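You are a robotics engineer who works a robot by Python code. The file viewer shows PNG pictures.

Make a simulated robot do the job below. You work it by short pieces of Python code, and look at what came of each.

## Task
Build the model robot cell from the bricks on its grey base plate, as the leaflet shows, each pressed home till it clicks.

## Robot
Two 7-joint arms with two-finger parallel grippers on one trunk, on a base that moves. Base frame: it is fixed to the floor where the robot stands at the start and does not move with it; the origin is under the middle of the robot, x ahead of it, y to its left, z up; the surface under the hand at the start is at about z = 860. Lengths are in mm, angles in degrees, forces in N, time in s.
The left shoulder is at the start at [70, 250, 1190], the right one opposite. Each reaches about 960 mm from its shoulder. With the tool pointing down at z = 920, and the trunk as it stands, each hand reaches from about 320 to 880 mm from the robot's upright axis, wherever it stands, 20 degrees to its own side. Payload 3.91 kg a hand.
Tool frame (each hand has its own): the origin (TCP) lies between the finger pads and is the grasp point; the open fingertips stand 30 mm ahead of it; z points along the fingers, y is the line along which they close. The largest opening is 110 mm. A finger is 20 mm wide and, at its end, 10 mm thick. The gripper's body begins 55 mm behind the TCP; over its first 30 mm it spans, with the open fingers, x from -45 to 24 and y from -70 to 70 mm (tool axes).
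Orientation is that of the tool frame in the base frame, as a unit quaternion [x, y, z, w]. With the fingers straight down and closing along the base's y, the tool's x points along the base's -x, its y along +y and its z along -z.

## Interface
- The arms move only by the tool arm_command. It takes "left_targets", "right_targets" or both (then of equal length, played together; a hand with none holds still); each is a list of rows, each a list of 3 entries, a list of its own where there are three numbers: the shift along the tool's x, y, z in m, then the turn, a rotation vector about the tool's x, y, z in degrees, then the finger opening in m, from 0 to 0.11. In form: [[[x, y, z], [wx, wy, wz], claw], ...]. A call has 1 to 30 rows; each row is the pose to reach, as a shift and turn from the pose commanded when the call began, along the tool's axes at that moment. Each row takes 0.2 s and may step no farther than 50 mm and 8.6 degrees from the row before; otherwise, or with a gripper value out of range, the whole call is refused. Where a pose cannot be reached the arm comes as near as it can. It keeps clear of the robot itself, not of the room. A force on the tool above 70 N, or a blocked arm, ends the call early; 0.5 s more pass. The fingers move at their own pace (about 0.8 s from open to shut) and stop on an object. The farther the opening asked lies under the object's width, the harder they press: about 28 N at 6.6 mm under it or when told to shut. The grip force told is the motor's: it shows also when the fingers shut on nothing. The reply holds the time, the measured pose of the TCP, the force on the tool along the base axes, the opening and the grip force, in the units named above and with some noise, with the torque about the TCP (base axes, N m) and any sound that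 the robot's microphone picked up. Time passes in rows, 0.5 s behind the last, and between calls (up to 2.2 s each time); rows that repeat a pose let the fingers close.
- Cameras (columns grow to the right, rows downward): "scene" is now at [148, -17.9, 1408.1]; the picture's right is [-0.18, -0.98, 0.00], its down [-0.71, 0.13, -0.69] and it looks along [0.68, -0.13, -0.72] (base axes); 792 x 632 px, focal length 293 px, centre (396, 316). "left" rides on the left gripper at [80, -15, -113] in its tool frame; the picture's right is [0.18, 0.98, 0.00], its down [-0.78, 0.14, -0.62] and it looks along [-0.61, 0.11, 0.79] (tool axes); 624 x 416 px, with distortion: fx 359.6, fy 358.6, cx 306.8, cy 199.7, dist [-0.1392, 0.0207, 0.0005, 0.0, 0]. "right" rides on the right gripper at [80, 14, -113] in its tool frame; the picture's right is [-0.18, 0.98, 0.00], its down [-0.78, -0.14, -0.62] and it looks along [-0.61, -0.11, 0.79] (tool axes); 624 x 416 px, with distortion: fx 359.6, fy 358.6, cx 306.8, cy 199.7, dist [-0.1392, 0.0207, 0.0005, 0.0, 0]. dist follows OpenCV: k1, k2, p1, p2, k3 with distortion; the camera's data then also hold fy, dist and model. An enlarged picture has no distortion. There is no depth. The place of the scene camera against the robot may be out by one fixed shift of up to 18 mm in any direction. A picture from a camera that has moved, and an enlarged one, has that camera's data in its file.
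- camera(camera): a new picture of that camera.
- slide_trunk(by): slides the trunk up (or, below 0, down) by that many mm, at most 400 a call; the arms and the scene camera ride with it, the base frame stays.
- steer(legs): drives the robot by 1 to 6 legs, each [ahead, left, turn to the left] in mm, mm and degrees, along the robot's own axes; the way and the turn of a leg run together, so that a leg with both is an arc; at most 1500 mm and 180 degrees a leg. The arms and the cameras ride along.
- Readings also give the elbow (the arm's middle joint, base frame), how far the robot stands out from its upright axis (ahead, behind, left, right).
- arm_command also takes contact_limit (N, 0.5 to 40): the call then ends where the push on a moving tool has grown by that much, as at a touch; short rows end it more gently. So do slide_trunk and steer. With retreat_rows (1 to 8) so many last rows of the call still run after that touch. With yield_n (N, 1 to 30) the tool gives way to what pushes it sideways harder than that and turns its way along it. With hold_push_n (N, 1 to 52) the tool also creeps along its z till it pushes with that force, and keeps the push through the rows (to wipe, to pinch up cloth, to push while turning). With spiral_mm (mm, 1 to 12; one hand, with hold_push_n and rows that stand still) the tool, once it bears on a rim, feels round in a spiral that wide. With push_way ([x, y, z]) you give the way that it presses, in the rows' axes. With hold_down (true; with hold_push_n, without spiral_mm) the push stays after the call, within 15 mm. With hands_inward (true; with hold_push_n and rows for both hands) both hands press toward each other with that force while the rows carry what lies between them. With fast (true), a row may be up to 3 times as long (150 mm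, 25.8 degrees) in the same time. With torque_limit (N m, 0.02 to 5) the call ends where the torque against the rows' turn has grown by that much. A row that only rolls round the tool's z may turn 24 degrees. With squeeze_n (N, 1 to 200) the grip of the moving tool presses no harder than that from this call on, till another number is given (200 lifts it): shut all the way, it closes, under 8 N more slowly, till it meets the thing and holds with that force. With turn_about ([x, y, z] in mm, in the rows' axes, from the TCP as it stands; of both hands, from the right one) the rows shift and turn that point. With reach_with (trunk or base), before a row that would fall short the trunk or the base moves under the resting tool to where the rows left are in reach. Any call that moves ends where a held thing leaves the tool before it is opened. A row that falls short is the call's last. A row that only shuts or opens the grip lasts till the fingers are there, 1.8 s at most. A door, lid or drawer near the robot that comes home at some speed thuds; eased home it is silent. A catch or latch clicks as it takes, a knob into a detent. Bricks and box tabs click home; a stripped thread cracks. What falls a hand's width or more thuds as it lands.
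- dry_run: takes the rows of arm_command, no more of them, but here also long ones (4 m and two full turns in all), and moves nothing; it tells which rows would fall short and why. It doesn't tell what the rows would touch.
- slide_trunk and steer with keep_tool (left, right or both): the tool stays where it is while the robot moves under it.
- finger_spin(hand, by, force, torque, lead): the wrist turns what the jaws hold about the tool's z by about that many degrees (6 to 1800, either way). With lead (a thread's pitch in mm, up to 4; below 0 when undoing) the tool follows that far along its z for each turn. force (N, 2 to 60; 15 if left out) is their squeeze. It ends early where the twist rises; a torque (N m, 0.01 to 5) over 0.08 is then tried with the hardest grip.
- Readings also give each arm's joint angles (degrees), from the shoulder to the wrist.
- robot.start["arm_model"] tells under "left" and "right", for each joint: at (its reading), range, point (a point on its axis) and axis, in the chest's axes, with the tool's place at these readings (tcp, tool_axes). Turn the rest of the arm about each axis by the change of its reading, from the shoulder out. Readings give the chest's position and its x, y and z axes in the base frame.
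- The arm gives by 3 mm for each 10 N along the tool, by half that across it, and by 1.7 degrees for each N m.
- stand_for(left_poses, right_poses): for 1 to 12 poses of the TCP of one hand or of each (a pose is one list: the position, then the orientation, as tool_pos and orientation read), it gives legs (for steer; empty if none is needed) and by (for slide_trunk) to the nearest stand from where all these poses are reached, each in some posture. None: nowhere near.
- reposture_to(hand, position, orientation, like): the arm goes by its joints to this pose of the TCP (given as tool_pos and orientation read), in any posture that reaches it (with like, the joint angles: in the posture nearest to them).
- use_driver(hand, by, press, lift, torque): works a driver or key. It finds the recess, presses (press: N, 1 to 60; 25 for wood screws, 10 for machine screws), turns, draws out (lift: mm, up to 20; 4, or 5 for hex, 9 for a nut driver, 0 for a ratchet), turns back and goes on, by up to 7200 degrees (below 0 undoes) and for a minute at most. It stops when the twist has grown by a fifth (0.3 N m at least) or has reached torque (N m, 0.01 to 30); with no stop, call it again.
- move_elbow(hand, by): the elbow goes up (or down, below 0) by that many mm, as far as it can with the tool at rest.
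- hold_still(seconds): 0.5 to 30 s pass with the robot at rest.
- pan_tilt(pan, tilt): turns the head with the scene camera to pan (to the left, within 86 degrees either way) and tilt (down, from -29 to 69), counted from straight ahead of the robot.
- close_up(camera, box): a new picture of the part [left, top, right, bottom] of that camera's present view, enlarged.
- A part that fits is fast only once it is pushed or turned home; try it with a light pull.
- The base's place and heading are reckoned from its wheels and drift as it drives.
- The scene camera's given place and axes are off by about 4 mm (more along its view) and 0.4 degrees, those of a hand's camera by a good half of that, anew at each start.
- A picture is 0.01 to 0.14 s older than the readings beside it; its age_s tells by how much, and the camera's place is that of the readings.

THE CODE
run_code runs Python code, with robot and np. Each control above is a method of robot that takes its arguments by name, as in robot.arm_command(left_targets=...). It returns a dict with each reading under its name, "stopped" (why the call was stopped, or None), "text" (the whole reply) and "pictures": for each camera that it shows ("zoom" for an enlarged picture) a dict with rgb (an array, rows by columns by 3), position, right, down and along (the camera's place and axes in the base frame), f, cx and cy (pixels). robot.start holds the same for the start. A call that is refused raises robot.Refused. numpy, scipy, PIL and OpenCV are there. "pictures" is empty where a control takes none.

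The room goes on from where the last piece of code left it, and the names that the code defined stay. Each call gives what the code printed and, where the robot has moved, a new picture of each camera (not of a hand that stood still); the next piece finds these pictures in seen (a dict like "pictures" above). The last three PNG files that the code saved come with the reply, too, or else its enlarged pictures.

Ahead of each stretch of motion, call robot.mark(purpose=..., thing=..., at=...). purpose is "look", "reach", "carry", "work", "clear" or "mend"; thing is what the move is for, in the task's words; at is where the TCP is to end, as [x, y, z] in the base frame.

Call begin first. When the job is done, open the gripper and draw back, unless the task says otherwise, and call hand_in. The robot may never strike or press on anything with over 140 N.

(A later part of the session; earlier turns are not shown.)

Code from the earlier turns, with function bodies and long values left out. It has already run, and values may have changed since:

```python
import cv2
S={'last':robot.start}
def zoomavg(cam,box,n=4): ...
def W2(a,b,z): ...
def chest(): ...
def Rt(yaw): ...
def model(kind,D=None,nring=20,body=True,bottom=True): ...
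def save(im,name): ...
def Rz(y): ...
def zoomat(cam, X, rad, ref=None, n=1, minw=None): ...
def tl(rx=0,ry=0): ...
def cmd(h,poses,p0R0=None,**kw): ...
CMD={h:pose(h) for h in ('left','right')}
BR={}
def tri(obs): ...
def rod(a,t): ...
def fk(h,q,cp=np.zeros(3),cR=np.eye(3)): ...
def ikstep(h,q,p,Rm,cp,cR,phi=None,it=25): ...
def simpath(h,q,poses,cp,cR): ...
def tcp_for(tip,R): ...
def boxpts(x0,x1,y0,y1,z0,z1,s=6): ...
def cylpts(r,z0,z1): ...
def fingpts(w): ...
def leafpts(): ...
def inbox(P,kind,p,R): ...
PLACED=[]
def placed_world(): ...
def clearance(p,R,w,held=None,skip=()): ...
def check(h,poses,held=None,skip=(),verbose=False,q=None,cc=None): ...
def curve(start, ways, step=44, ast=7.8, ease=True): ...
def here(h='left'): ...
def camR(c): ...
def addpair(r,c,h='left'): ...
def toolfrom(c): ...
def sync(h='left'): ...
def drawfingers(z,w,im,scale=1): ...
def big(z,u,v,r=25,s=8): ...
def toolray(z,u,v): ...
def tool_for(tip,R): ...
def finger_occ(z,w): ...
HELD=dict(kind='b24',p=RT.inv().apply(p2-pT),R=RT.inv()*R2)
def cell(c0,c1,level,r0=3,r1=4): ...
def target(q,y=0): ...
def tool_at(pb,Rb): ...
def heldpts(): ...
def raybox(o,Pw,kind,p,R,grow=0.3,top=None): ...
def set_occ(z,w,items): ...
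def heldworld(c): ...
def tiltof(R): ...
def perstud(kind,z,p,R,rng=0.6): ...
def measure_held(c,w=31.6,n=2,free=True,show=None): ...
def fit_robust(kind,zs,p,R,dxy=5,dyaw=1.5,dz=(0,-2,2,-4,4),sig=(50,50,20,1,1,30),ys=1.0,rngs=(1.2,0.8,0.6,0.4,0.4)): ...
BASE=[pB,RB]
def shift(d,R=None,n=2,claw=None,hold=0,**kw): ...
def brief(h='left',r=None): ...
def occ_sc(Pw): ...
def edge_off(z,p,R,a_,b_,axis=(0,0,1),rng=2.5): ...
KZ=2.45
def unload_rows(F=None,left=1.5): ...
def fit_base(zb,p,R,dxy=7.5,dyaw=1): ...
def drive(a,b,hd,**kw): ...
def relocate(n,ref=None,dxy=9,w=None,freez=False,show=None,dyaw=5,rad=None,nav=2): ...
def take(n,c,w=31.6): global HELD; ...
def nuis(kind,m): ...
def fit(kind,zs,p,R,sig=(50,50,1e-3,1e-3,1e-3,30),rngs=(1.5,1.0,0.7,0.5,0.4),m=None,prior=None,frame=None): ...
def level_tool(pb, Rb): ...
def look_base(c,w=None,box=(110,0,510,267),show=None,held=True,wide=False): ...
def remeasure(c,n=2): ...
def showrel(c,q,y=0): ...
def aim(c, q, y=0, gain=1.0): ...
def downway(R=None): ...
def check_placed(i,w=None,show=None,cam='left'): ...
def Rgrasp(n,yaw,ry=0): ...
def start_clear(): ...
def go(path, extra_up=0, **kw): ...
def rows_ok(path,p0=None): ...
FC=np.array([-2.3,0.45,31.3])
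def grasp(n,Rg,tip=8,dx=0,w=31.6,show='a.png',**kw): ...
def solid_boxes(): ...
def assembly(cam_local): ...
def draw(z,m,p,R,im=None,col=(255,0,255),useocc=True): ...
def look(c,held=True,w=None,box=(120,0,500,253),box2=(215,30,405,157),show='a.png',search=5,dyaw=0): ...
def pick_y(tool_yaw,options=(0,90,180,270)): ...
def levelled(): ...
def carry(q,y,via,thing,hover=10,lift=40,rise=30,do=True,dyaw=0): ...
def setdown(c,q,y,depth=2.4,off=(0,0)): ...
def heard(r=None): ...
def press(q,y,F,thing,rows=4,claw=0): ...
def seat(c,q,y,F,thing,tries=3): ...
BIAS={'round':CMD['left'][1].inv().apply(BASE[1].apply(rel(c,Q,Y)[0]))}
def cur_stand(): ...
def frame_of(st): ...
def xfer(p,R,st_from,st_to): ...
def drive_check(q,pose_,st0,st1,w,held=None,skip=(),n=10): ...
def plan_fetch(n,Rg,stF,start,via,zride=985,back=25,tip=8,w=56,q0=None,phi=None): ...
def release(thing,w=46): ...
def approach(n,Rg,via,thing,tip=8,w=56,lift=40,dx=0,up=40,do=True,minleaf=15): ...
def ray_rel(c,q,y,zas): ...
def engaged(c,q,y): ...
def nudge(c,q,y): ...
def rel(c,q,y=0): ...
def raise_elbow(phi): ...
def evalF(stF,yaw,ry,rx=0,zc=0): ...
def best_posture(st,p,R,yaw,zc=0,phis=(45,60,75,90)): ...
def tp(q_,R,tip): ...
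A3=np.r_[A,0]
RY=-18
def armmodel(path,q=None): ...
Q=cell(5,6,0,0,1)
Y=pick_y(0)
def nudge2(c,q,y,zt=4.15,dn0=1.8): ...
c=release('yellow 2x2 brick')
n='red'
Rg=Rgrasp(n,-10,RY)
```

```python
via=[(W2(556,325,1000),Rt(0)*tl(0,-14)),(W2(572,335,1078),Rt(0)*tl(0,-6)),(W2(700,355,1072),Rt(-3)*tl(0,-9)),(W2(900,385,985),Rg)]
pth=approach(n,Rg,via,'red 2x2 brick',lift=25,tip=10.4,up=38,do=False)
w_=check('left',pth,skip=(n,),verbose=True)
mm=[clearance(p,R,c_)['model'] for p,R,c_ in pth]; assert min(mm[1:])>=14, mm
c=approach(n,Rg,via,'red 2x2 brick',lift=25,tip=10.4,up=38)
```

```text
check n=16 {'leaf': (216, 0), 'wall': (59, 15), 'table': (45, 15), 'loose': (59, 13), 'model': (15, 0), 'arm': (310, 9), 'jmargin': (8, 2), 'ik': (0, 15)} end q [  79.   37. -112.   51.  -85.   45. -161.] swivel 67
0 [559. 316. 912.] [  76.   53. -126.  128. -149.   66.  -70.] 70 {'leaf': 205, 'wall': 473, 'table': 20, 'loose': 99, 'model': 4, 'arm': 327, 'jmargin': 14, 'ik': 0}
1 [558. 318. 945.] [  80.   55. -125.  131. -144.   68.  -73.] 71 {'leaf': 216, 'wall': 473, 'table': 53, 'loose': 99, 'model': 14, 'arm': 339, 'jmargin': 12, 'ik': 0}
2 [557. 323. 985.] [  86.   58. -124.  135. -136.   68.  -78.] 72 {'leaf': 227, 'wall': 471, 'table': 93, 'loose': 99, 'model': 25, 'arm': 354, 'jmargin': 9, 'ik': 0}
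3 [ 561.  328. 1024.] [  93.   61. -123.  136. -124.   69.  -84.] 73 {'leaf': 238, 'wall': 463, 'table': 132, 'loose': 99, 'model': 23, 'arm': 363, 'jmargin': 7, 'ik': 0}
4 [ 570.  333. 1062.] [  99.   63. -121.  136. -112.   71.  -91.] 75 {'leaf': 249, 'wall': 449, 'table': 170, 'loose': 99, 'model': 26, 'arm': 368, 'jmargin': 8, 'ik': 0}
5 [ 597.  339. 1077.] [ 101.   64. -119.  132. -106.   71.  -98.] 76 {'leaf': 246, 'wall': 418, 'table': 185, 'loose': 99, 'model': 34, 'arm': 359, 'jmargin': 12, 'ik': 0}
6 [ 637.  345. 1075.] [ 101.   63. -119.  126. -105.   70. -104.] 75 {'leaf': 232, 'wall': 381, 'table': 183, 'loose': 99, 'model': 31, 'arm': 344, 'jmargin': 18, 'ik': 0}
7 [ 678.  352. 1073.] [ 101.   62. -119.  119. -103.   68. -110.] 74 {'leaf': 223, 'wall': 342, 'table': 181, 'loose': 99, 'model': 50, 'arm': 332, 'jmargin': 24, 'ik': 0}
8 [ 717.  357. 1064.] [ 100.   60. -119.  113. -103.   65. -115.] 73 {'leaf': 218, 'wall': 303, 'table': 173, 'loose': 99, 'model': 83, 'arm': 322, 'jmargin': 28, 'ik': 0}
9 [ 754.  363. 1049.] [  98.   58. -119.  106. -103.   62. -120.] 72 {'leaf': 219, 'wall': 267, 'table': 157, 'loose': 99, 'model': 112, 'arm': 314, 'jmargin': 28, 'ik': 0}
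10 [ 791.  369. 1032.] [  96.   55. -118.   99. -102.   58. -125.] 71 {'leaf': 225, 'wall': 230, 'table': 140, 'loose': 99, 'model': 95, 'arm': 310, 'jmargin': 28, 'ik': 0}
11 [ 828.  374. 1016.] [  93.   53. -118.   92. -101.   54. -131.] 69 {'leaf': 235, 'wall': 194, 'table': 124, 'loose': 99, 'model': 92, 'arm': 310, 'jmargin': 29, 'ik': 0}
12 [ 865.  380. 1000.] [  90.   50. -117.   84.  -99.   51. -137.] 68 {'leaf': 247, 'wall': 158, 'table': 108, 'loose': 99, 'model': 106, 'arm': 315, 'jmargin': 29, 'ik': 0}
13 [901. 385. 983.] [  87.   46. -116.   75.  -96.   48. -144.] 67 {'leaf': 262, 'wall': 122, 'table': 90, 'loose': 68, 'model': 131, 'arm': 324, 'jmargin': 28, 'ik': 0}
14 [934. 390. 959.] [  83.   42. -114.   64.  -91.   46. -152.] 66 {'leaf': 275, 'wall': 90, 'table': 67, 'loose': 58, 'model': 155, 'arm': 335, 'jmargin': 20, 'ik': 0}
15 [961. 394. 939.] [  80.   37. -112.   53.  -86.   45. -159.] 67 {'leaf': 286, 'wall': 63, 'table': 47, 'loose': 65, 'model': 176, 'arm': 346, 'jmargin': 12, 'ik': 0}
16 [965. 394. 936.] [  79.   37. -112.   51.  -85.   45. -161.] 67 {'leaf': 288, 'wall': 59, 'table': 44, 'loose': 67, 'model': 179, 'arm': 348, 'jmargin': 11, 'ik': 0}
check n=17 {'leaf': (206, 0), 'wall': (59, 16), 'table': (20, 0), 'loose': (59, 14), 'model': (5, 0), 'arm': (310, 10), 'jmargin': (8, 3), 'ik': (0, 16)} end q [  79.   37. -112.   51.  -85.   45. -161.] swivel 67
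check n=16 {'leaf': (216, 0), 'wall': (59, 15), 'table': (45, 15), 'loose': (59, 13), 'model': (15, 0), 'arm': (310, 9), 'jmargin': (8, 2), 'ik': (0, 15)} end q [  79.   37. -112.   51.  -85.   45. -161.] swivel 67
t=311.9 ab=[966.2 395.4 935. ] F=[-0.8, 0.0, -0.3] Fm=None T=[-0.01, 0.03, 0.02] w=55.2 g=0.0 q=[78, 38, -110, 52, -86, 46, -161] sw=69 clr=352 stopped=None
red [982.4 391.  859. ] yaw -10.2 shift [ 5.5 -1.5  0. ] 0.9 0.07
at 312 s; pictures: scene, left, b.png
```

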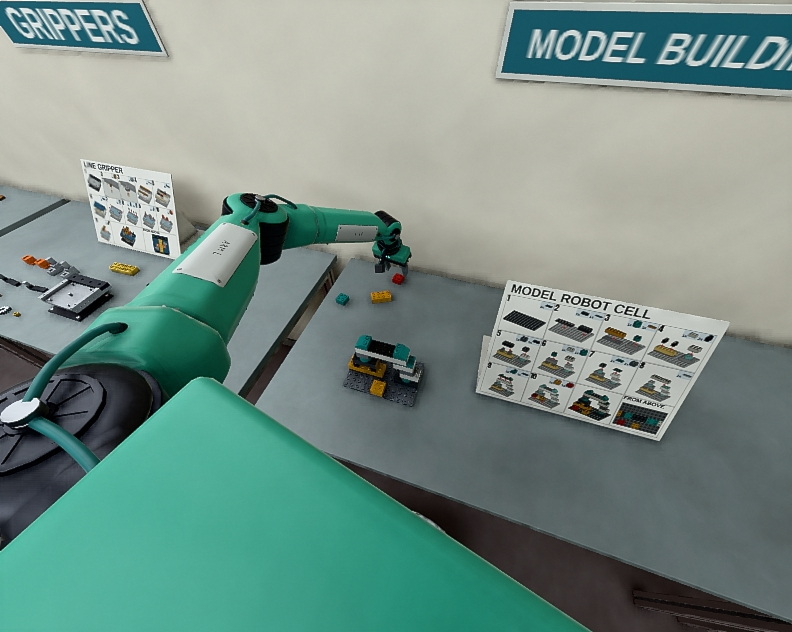

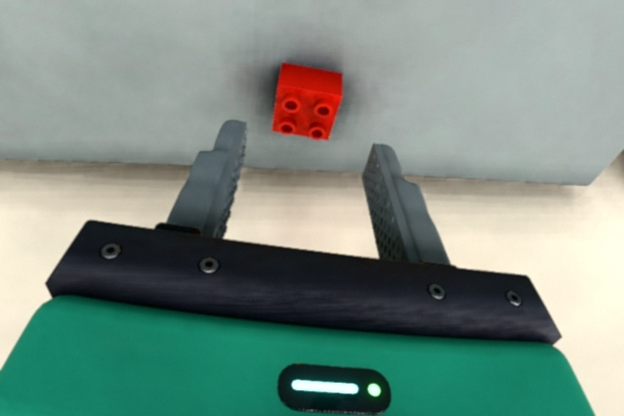

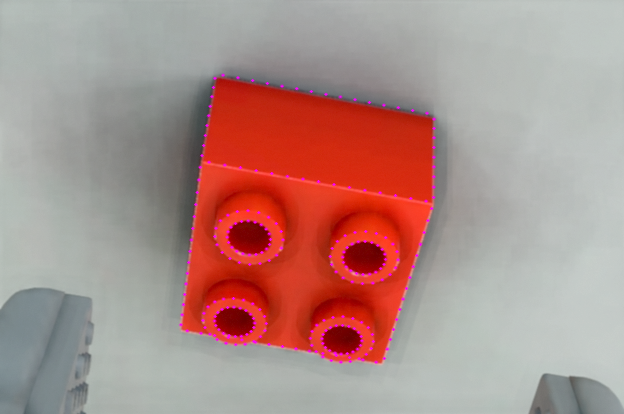

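```python
Rg=Rgrasp(n,-10,RY); pg=tool_for(BR[n]['p']+[0,0,10.4],Rg)+Rg.apply([1,0,0])*[1,1,0]*(-3)
assert rows_ok(curve(here(),[(pg,Rg,45)],step=24))
c=grasp(n,Rg,tip=10.4,dx=-3,show='b.png'); HELD['lev']=levelled()
fw=CMD['left'][1].apply(FC+np.array([[10,0,0],[-10,0,0]]))+CMD['left'][0]; print('tip corners over the foot',(fw[:,2]-heldworld(c)[1][2]).round(1))
Q=cell(1,2,0,0,1); Y=pick_y(0); print(Y)
via=[(W2(900,392,990),Rg),(W2(700,392,1082),Rt(-3)*tl(0,-9)),(W2(566,388,1086),Rt(0)*tl(0,-7)),(W2(552,384,1000),Rt(0)*tl(0,-15))]
pth=carry(Q,Y,via,'red 2x2 brick',lift=28,hover=11.5,rise=22,do=False)
check('left',[(p,R,HELD['w']) for p,R,_ in pth],held=heldpts(),skip=(n,),verbose=True); print(armmodel(pth), rows_ok(pth))
```

```text
clear {'leaf': 283, 'wall': 51, 'table': 6, 'loose': 62, 'model': 173}
t=313.5 ab=[970.6 391.1 897.8] F=[-0.7, 0.5, 0.6] Fm=None T=[-0.02, 0.04, 0.04] w=30.8 g=28.3 q=[74, 34, -109, 45, -85, 43, -164] sw=69 clr=350 stopped=None
held red foot rel tips [3.74 0.16 8.54] tilt [ 0.12 -0.31] yaw -10.41 tool yaw -10.27 0.94 0.058
tip corners over the foot [ 6.2 12.4]
270
check n=18 {'leaf': (249, 7), 'wall': (54, 0), 'table': (3, 0), 'loose': (45, 2), 'model': (7, 17), 'arm': (329, 4), 'jmargin': (6, 13), 'ik': (0, 17)} end q [  79.   64. -130.  129. -151.   59.  -78.] swivel 64
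0 [971. 392. 901.] [  74.   33. -108.   44.  -85.   44. -164.] 68 {'leaf': 283, 'wall': 54, 'table': 2, 'loose': 58, 'model': 172, 'arm': 349, 'jmargin': 7, 'ik': 0}
1 [962. 392. 930.] [  78.   37. -110.   52.  -87.   45. -160.] 68 {'leaf': 285, 'wall': 62, 'table': 31, 'loose': 52, 'model': 175, 'arm': 346, 'jmargin': 12, 'ik': 0}
2 [934. 392. 959.] [  82.   42. -113.   64.  -92.   46. -151.] 67 {'leaf': 277, 'wall': 90, 'table': 60, 'loose': 44, 'model': 154, 'arm': 336, 'jmargin': 20, 'ik': 0}
3 [903. 392. 986.] [  87.   47. -115.   75.  -96.   48. -145.] 68 {'leaf': 269, 'wall': 121, 'table': 87, 'loose': 64, 'model': 133, 'arm': 331, 'jmargin': 27, 'ik': 0}
4 [ 867.  392. 1005.] [  90.   51. -116.   84.  -99.   51. -138.] 69 {'leaf': 259, 'wall': 157, 'table': 106, 'loose': 99, 'model': 110, 'arm': 328, 'jmargin': 30, 'ik': 0}
5 [ 829.  392. 1022.] [  93.   55. -117.   92. -101.   54. -133.] 70 {'leaf': 253, 'wall': 193, 'table': 122, 'loose': 99, 'model': 98, 'arm': 329, 'jmargin': 29, 'ik': 0}
6 [ 792.  392. 1040.] [  96.   58. -118.  100. -102.   58. -128.] 71 {'leaf': 249, 'wall': 229, 'table': 139, 'loose': 99, 'model': 102, 'arm': 334, 'jmargin': 29, 'ik': 0}
7 [ 755.  392. 1057.] [  98.   62. -118.  107. -102.   62. -124.] 73 {'leaf': 248, 'wall': 266, 'table': 155, 'loose': 99, 'model': 111, 'arm': 343, 'jmargin': 28, 'ik': 0}
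8 [ 718.  392. 1074.] [ 101.   65. -118.  113. -102.   66. -120.] 75 {'leaf': 253, 'wall': 302, 'table': 171, 'loose': 99, 'model': 77, 'arm': 355, 'jmargin': 28, 'ik': 0}
9 [ 678.  391. 1082.] [ 102.   68. -119.  120. -103.   69. -116.] 76 {'leaf': 262, 'wall': 341, 'table': 180, 'loose': 99, 'model': 47, 'arm': 369, 'jmargin': 24, 'ik': 0}
10 [ 637.  390. 1084.] [ 102.   71. -119.  127. -105.   70. -111.] 77 {'leaf': 274, 'wall': 382, 'table': 181, 'loose': 99, 'model': 32, 'arm': 384, 'jmargin': 17, 'ik': 0}
11 [ 596.  389. 1085.] [ 102.   73. -120.  133. -107.   72. -106.] 78 {'leaf': 290, 'wall': 421, 'table': 182, 'loose': 99, 'model': 30, 'arm': 402, 'jmargin': 10, 'ik': 0}
12 [ 566.  387. 1073.] [ 101.   75. -122.  138. -113.   72. -101.] 77 {'leaf': 301, 'wall': 454, 'table': 170, 'loose': 99, 'model': 23, 'arm': 414, 'jmargin': 6, 'ik': 0}
13 [ 558.  386. 1034.] [  95.   73. -125.  138. -125.   68.  -95.] 74 {'leaf': 294, 'wall': 467, 'table': 133, 'loose': 99, 'model': 18, 'arm': 411, 'jmargin': 5, 'ik': 0}
14 [554. 384. 994.] [  89.   71. -128.  137. -137.   65.  -87.] 70 {'leaf': 285, 'wall': 475, 'table': 94, 'loose': 99, 'model': 21, 'arm': 404, 'jmargin': 7, 'ik': 0}
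15 [557. 383. 955.] [  84.   67. -129.  133. -146.   62.  -82.] 67 {'leaf': 274, 'wall': 474, 'table': 56, 'loose': 99, 'model': 17, 'arm': 392, 'jmargin': 10, 'ik': 0}
16 [558. 382. 922.] [  79.   65. -130.  130. -151.   60.  -78.] 65 {'leaf': 266, 'wall': 472, 'table': 23, 'loose': 99, 'model': 12, 'arm': 381, 'jmargin': 13, 'ik': 0}
17 [558. 382. 917.] [  79.   64. -130.  129. -151.   59.  -78.] 64 {'leaf': 264, 'wall': 472, 'table': 18, 'loose': 99, 'model': 7, 'arm': 380, 'jmargin': 12, 'ik': 0}
check n=18 {'leaf': (249, 7), 'wall': (54, 0), 'table': (3, 0), 'loose': (45, 2), 'model': (7, 17), 'arm': (329, 4), 'jmargin': (6, 13), 'ik': (0, 17)} end q [  79.   64. -130.  129. -151.   59.  -78.] swivel 64
131 True
at 314 s; pictures: scene, left, b.png
```

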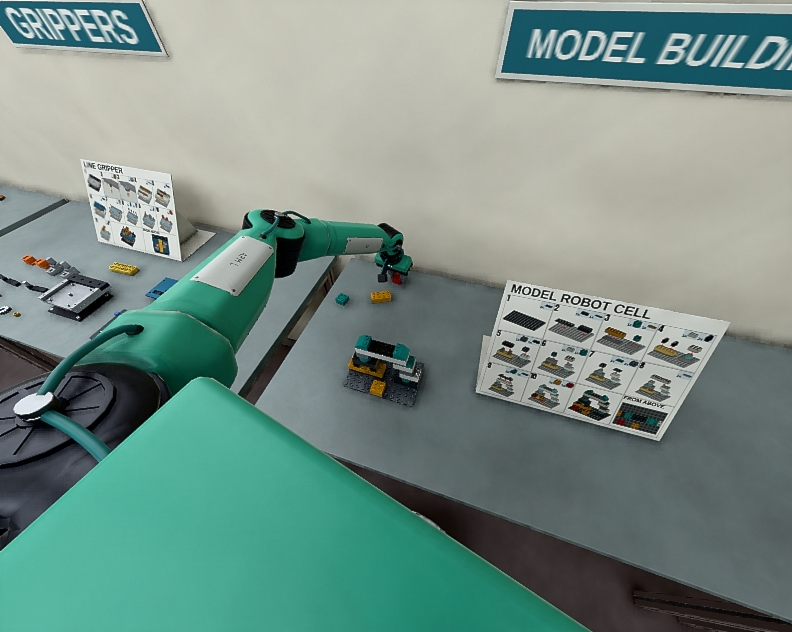

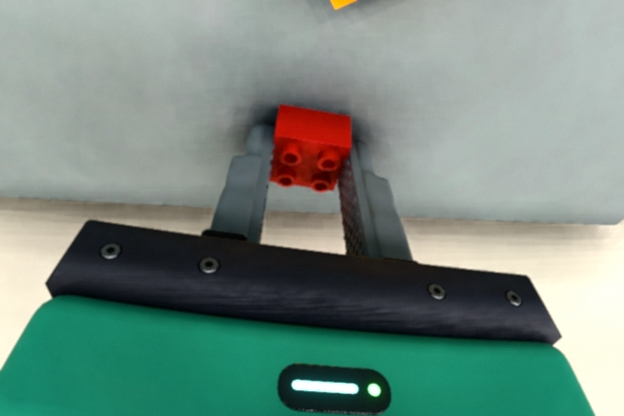

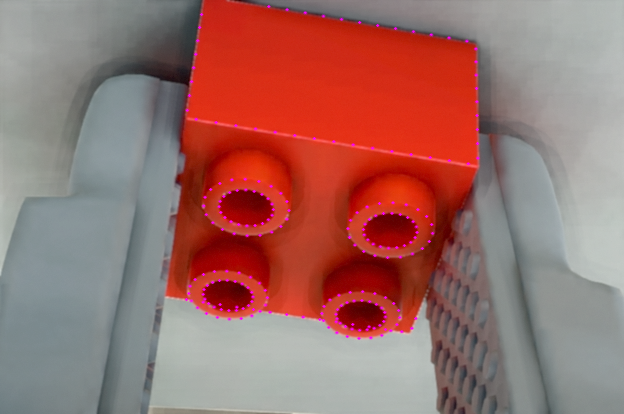

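```python
via=[(W2(900,398,990),Rg),(W2(700,425,1068),Rt(-3)*tl(0,-9)),(W2(566,420,1072),Rt(0)*tl(0,-8)),(W2(551,392,990),Rt(0)*tl(0,-16))]
pth=carry(Q,Y,via,'red 2x2 brick',lift=28,hover=11.5,rise=22,do=False)
mm=[int(clearance(p,R,31.6,heldpts(),(n,))['model']) for p,R,c_ in pth]; print(mm); assert min(mm[:-2])>=16 and rows_ok(pth)
c=carry(Q,Y,via,'red 2x2 brick',lift=28,hover=11.5,rise=22,dyaw=0.7)
```

```text
check n=17 {'leaf': (265, 16), 'wall': (54, 0), 'table': (3, 0), 'loose': (45, 2), 'model': (7, 16), 'arm': (337, 3), 'jmargin': (6, 12), 'ik': (0, 16)} end q [  79.   64. -130.  129. -151.   59.  -78.] swivel 64
[172, 174, 152, 129, 105, 93, 98, 100, 65, 36, 29, 26, 20, 21, 18, 12, 7]
check n=17 {'leaf': (265, 16), 'wall': (54, 0), 'table': (3, 0), 'loose': (45, 2), 'model': (7, 16), 'arm': (337, 3), 'jmargin': (6, 12), 'ik': (0, 16)} end q [  79.   64. -130.  129. -151.   59.  -78.] swivel 64
t=317.4 ab=[558.1 380.7 918.1] F=[-0.1, -0.5, 0.0] Fm=None T=[-0.01, 0.02, 0.03] w=30.8 g=27.8 q=[72, 67, -122, 130, -151, 61, -82] sw=69 clr=382 stopped=None
held moved [ 0.08  0.05 -0.09] [-0.08 -0.05 -0.  ] foot rel tips [3.82 0.21 8.45] 0.93 0.056 [-0.02 -0.   -0.02]
base [615.58 318.52 859.64] 89.8 [-0.28  0.01] 2286 0.64 0.133
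rel [ 0.3   0.05 14.46] [ 0.01 -0.04 -0.03]
at 317 s; pictures: scene, left, a.png
```

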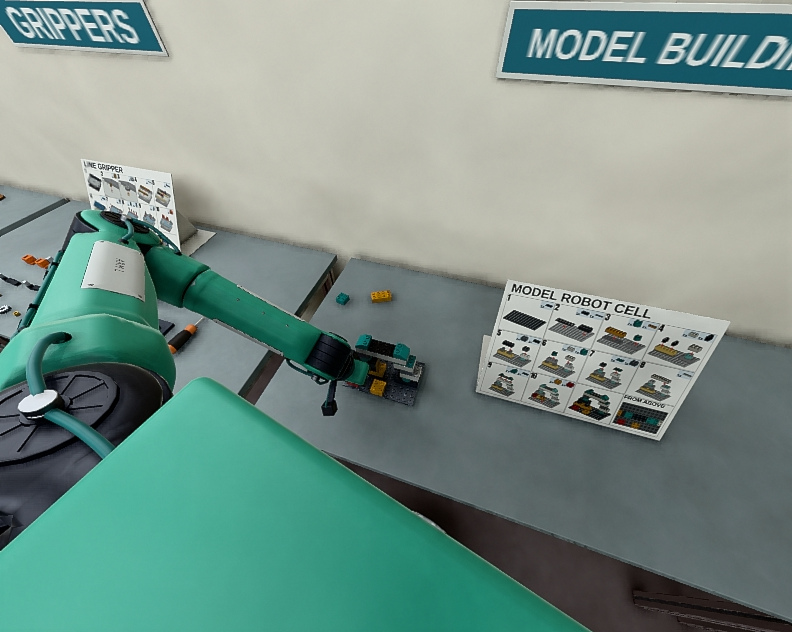

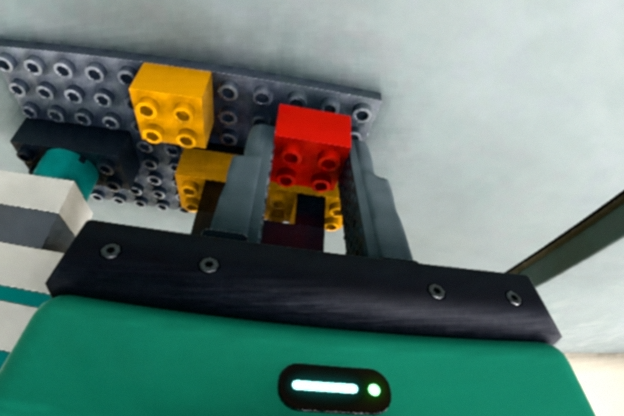

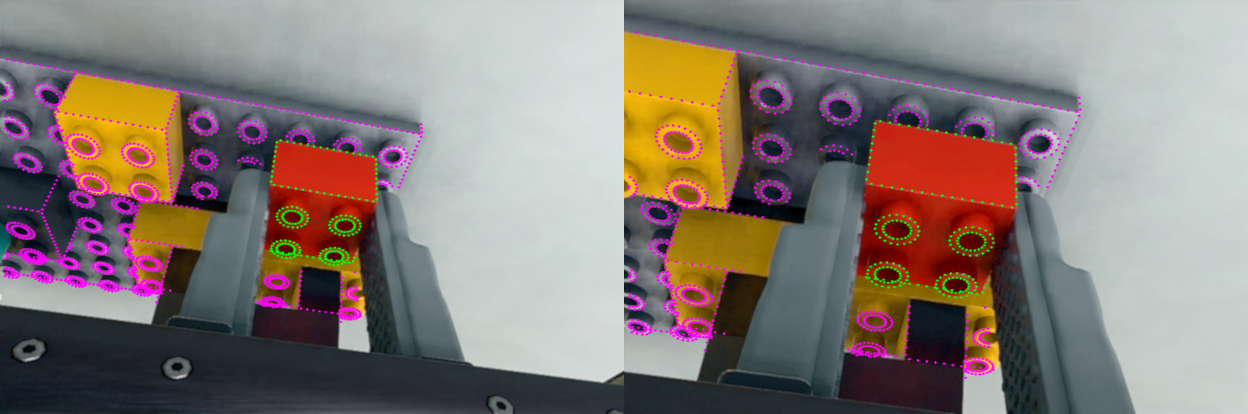

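```python
BIAS['b22']=BIAS['b22']*0.45
look.__defaults__=(True,None,(10,20,420,293),(120,45,400,232),'a.png',5,0)
look(c,search=2); showrel(c,Q,Y)
c=setdown(c,Q,Y); print(engaged(c,Q,Y), ray_rel(c,Q,Y,4.3), ray_rel(c,Q,Y,3.3))
```

```text
base [615.61 318.56 859.64] 89.83 [-0.31 -0.04] 3258 0.65 0.136
rel [ 0.32 -0.58 14.04] [ 0.04  0.   -0.07]
t=318.2 ab=[557.4 382.1 907.4] F=[0.4, 1.0, 3.3] Fm=None T=[-0.02, -0.06, 0.03] w=30.8 g=27.6 q=[71, 66, -122, 128, -153, 61, -80] sw=68 clr=379 stopped=None
held moved [ 0.07  0.03 -0.1 ] [-0.07  0.05 -0.02] foot rel tips [3.89 0.23 8.35] 0.91 0.059 [-0.   -0.01  0.01]
base [615.94 318.14 860.45] 89.83 [-0.37 -0.1 ] 2437 0.68 0.124
rel [-0.23  0.27  3.75] [-0.05 -0.09  0.02]
True [-0.31313625  0.9399279 ] [-0.16256699 -0.26974326]
at 318 s; pictures: scene, left, a.png
```

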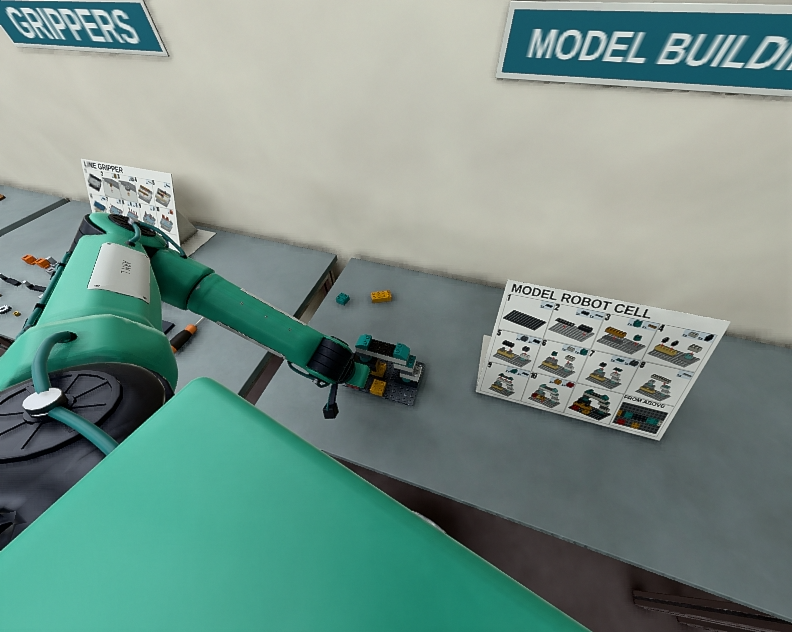

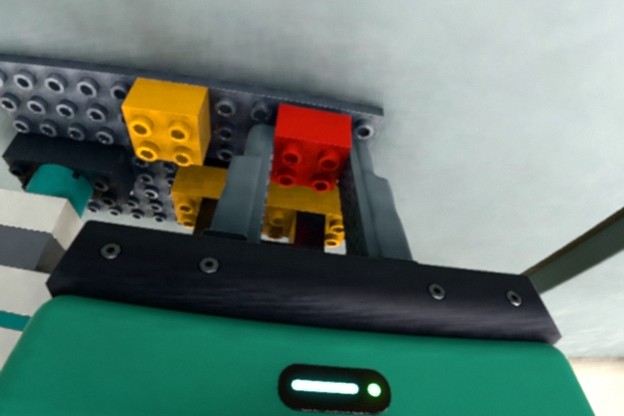

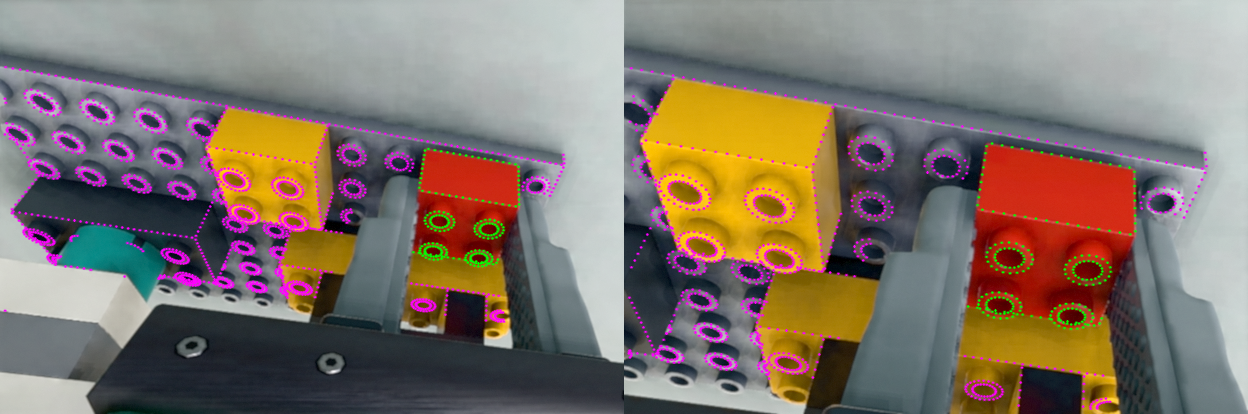

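```python
sc=robot.camera(camera='scene')['pictures']['scene']
z=zoomavg('scene',[325,355,405,419],6)
save(cv2.resize(z['rgb'],None,fx=1.8,fy=1.8,interpolation=cv2.INTER_CUBIC),'a.png')
k_,p_,R_=heldworld(c)
res=[]
for rad in (24,30):
    z2=zoomat('left',p_+[0,0,12],rad,ref=c,n=5); finger_occ(z2,HELD['w'])
    m=model('b22')
    for nm,sel in (('all',m['G']>=0),('rings',m['G']<2),('body',m['G']>=2)):
        mm_={k:v[sel] for k,v in m.items()}
        p2,R2,inf=fit('b22',[z2],p_,R_,sig=(5,5,5,0.05,0.05,1),rngs=(0.6,0.4,0.4),m=mm_)
        print(rad,nm,BASE[1].inv().apply(p2-target(Q,Y)[0]).round(2),inf['n'],inf['inl'],inf['med'],inf['nu'])
save(cv2.resize(z2['rgb'],None,fx=2,fy=2,interpolation=cv2.INTER_CUBIC),'b.png')
check_placed(len(PLACED)-1,w=31.6)
```

```text
24 all [-0.23 -0.13  3.5 ] 220 0.92 0.052 [-0.01 -0.02  0.  ]
24 rings [-0.26  0.23  3.77] 160 0.99 0.045 [-0.02 -0.02  0.  ]
24 body [-0.28 -0.11  3.62] 62 0.88 0.078 [0.   0.   0.05]
30 all [-0.22 -0.16  3.48] 221 0.89 0.068 [-0.   -0.03  0.02]
30 rings [-0.25  0.13  3.7 ] 159 0.95 0.065 [-0.01 -0.04  0.  ]
30 body [-0.41 -0.55  3.11] 62 0.89 0.029 [0.   0.   0.04]
b22 over home (centred): 0.07 0.88  free: [-0.45 -1.11 -0.72] [-0.42  0.11  0.08] 0.92
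at 318 s; pictures: a.png, b.png
```

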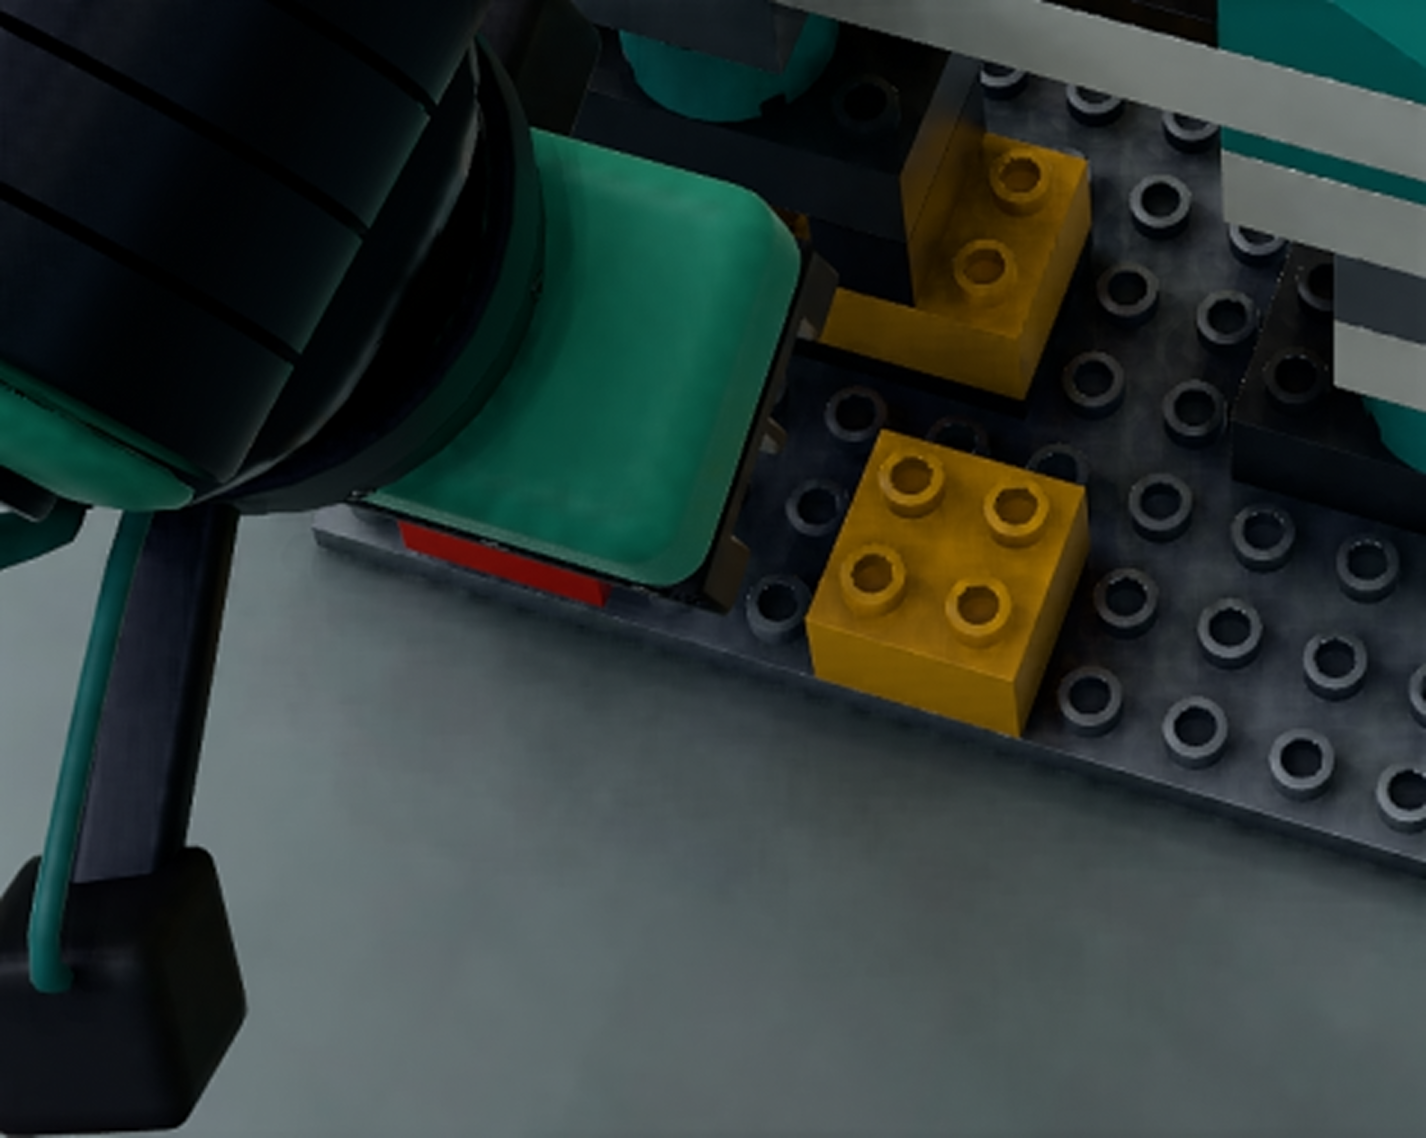

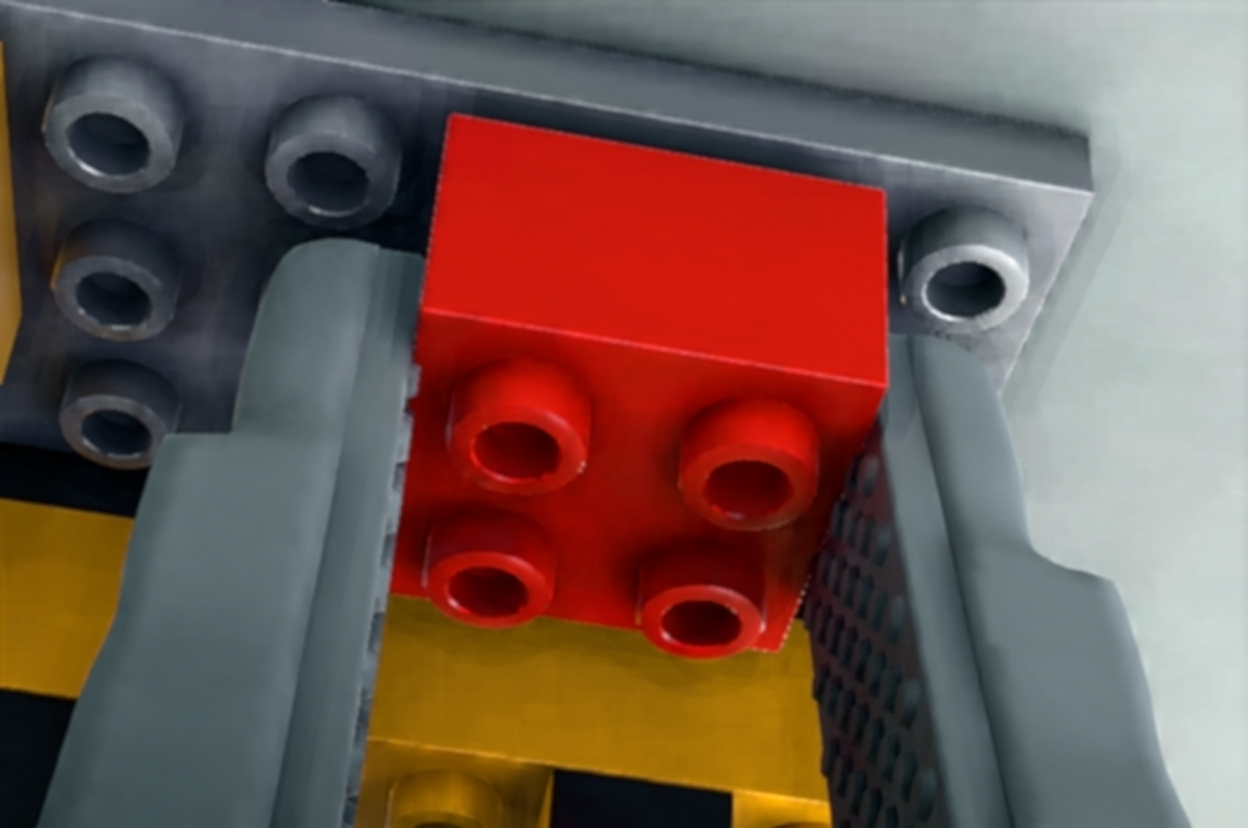

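```python
z_before=rel(c,Q,Y)[0][2]
c=nudge2(c,Q,Y,zt=4.12); print(z_before-rel(c,Q,Y)[0][2], ray_rel(c,Q,Y,4.3), ray_rel(c,Q,Y,3.5))
```

```text
off by [-0.29  0.72]
t=319.0 ab=[558.1 382.  907.1] F=[-1.1, 0.5, 3.7] Fm=None T=[-0.03, 0.0, -0.02] w=30.8 g=28.3 q=[71, 66, -122, 128, -152, 60, -81] sw=68 clr=379 stopped=None
held moved [ 0.    0.02 -0.04] [-0.08 -0.03  0.03] foot rel tips [3.89 0.25 8.31] 0.93 0.055 [ 0.   -0.01  0.01]
base [616.6  318.6  859.14] 89.78 [-0.35 -0.19] 2397 0.69 0.124
rel [ 0.1  -0.61  2.89] [ 0.14 -0.12 -0.08]
0.8609729727447921 [-0.1078466   1.08787762] [0.00964051 0.12745091]
at 319 s; pictures: scene, a.png
```

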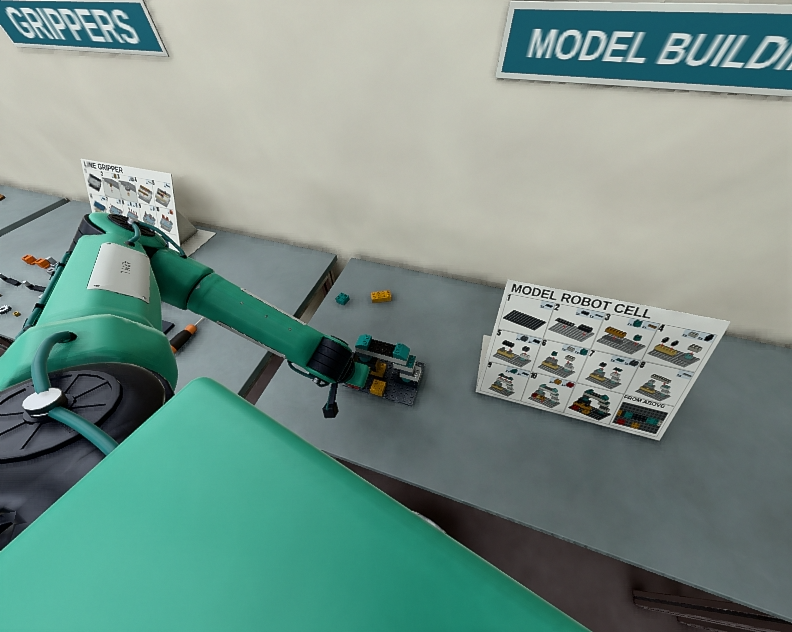

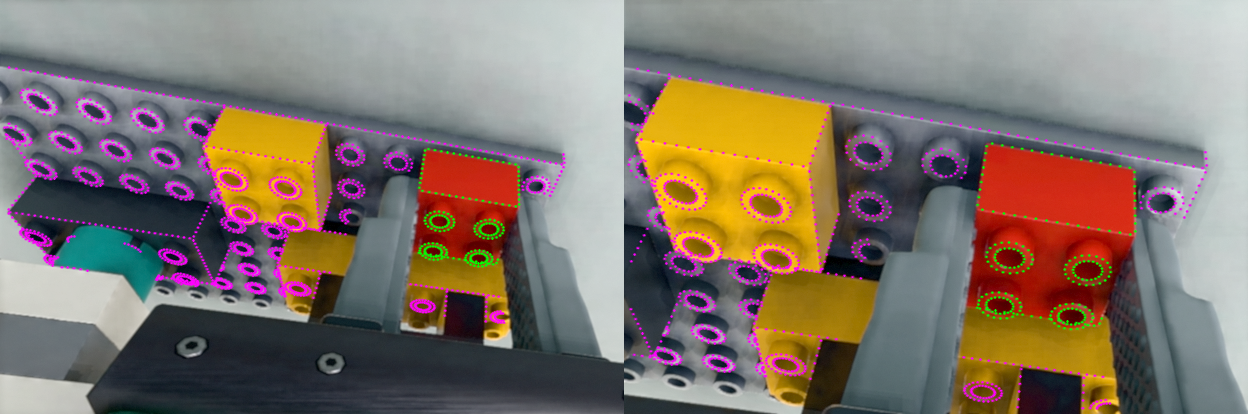

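```python
c=press(Q,Y,21,'red 2x2 brick'); print(heard(), ray_rel(c,Q,Y,0))
```

```text
t=320.0 ab=[559.3 381.5 903.2] F=[-0.2, 3.2, 21.5] Fm=[-0.82, 1.93, 11.88] T=[0.07, 0.04, 0.01] w=30.8 g=27.9 q=[70, 65, -122, 128, -153, 60, -80] sw=68 clr=380 stopped=None
   >> ['heard: click']
held moved [-0.39  0.06  0.45] [-0.04 -0.32 -0.06] foot rel tips [3.5  0.31 8.76] 0.93 0.063 [ 0.   -0.02 -0.01]
base [616.34 318.51 860.55] 89.86 [-0.35 -0.11] 2078 0.68 0.125
rel [ 0.13 -1.12 -0.8 ] [-0.4  -0.18  0.02]
True [ 0.0151583  -0.14436982]
at 320 s; pictures: scene, left, a.png
```

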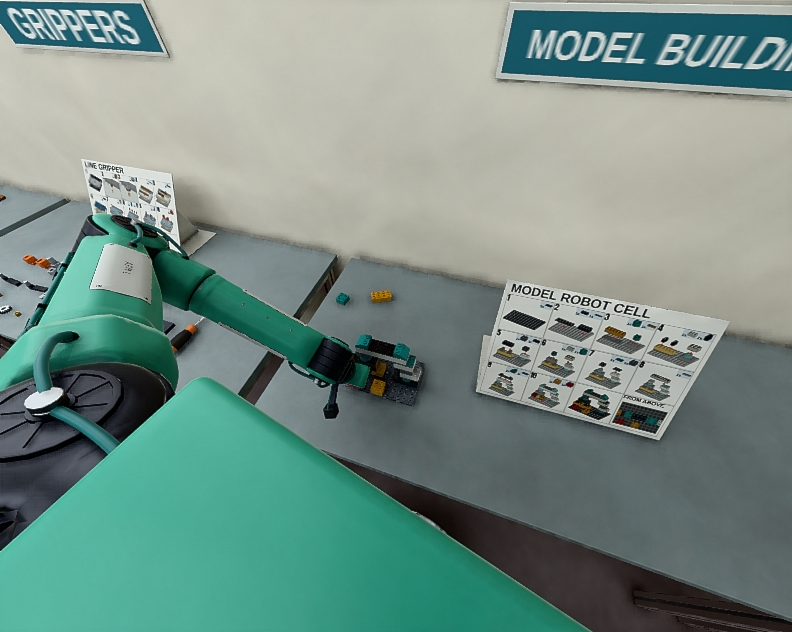

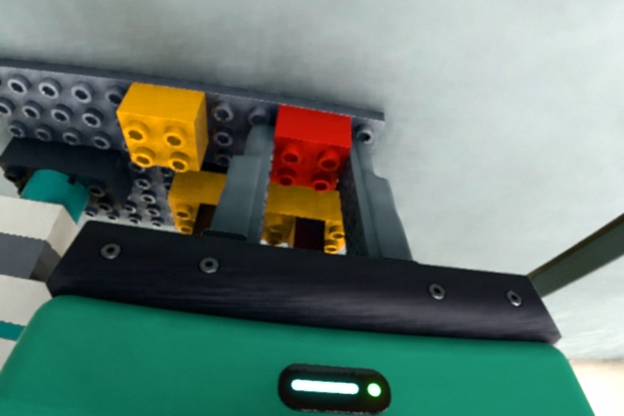

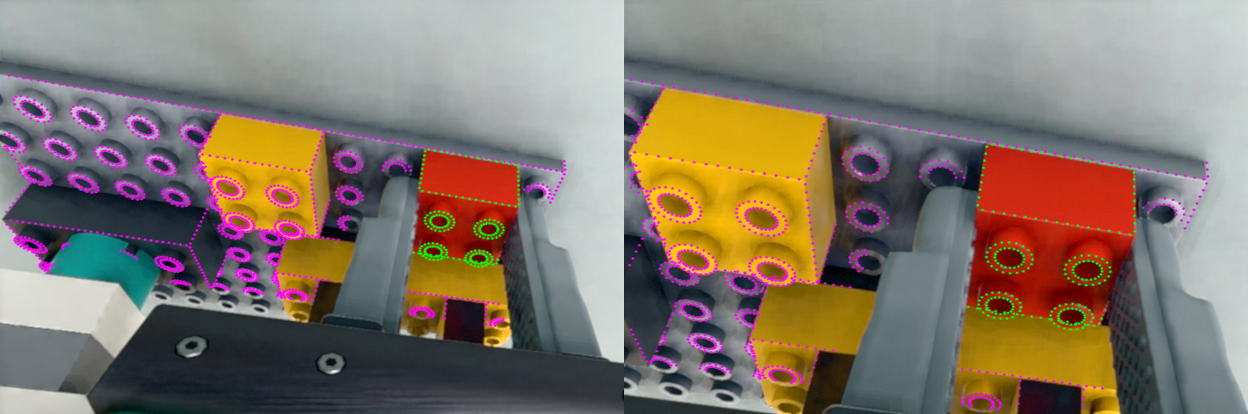

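```python
PLACED.append(('b22',Q,Y)); c=release('red 2x2 brick')
p0,R0,c0=here(); Re=Rt(-15)*tl(0,-5); pe=W2(575,555,1060)
path=curve(here(),[(p0+[0,0,38]-A3*6,R0,c0),(W2(548,430,985),Rt(-3)*tl(0,-14),70),(pe,Re,90)])
w_=check('left',path[1:]); print([int(clearance(p,R,c_)['model']) for p,R,c_ in path])
assert w_['model'][0]>=10 and rows_ok(path)
robot.mark(purpose='clear',thing='finished model',at=pe.tolist())
r=cmd('left',path); brief(); c=sync()
z=zoomavg('scene',[320,318,440,414],6); save(cv2.resize(z['rgb'],None,fx=1.8,fy=1.8,interpolation=cv2.INTER_CUBIC),'a.png')
```

```text
t=320.9 ab=[558.9 380.7 903. ] F=[0.0, 0.3, 0.3] Fm=None T=[-0.01, 0.01, 0.01] w=45.9 g=0.1 q=[71, 66, -122, 128, -153, 61, -81] sw=68 clr=378 stopped=None
check n=7 {'leaf': (277, 0), 'wall': (433, 6), 'table': (50, 0), 'loose': (99, 0), 'model': (20, 0), 'arm': (394, 0), 'jmargin': (9, 2), 'ik': (0, 6)} end q [  94.   99. -113.  127. -104.   71. -153.] swivel 81
[5, 20, 32, 39, 60, 88, 116, 120]
t=323.0 ab=[ 573.9  554.2 1060.5] F=[0.2, -0.1, 1.4] Fm=None T=[0.01, 0.0, -0.01] w=89.8 g=0.0 q=[90, 100, -108, 127, -104, 71, -153] sw=81 clr=546 stopped=None
at 323 s; pictures: scene, left, a.png
```

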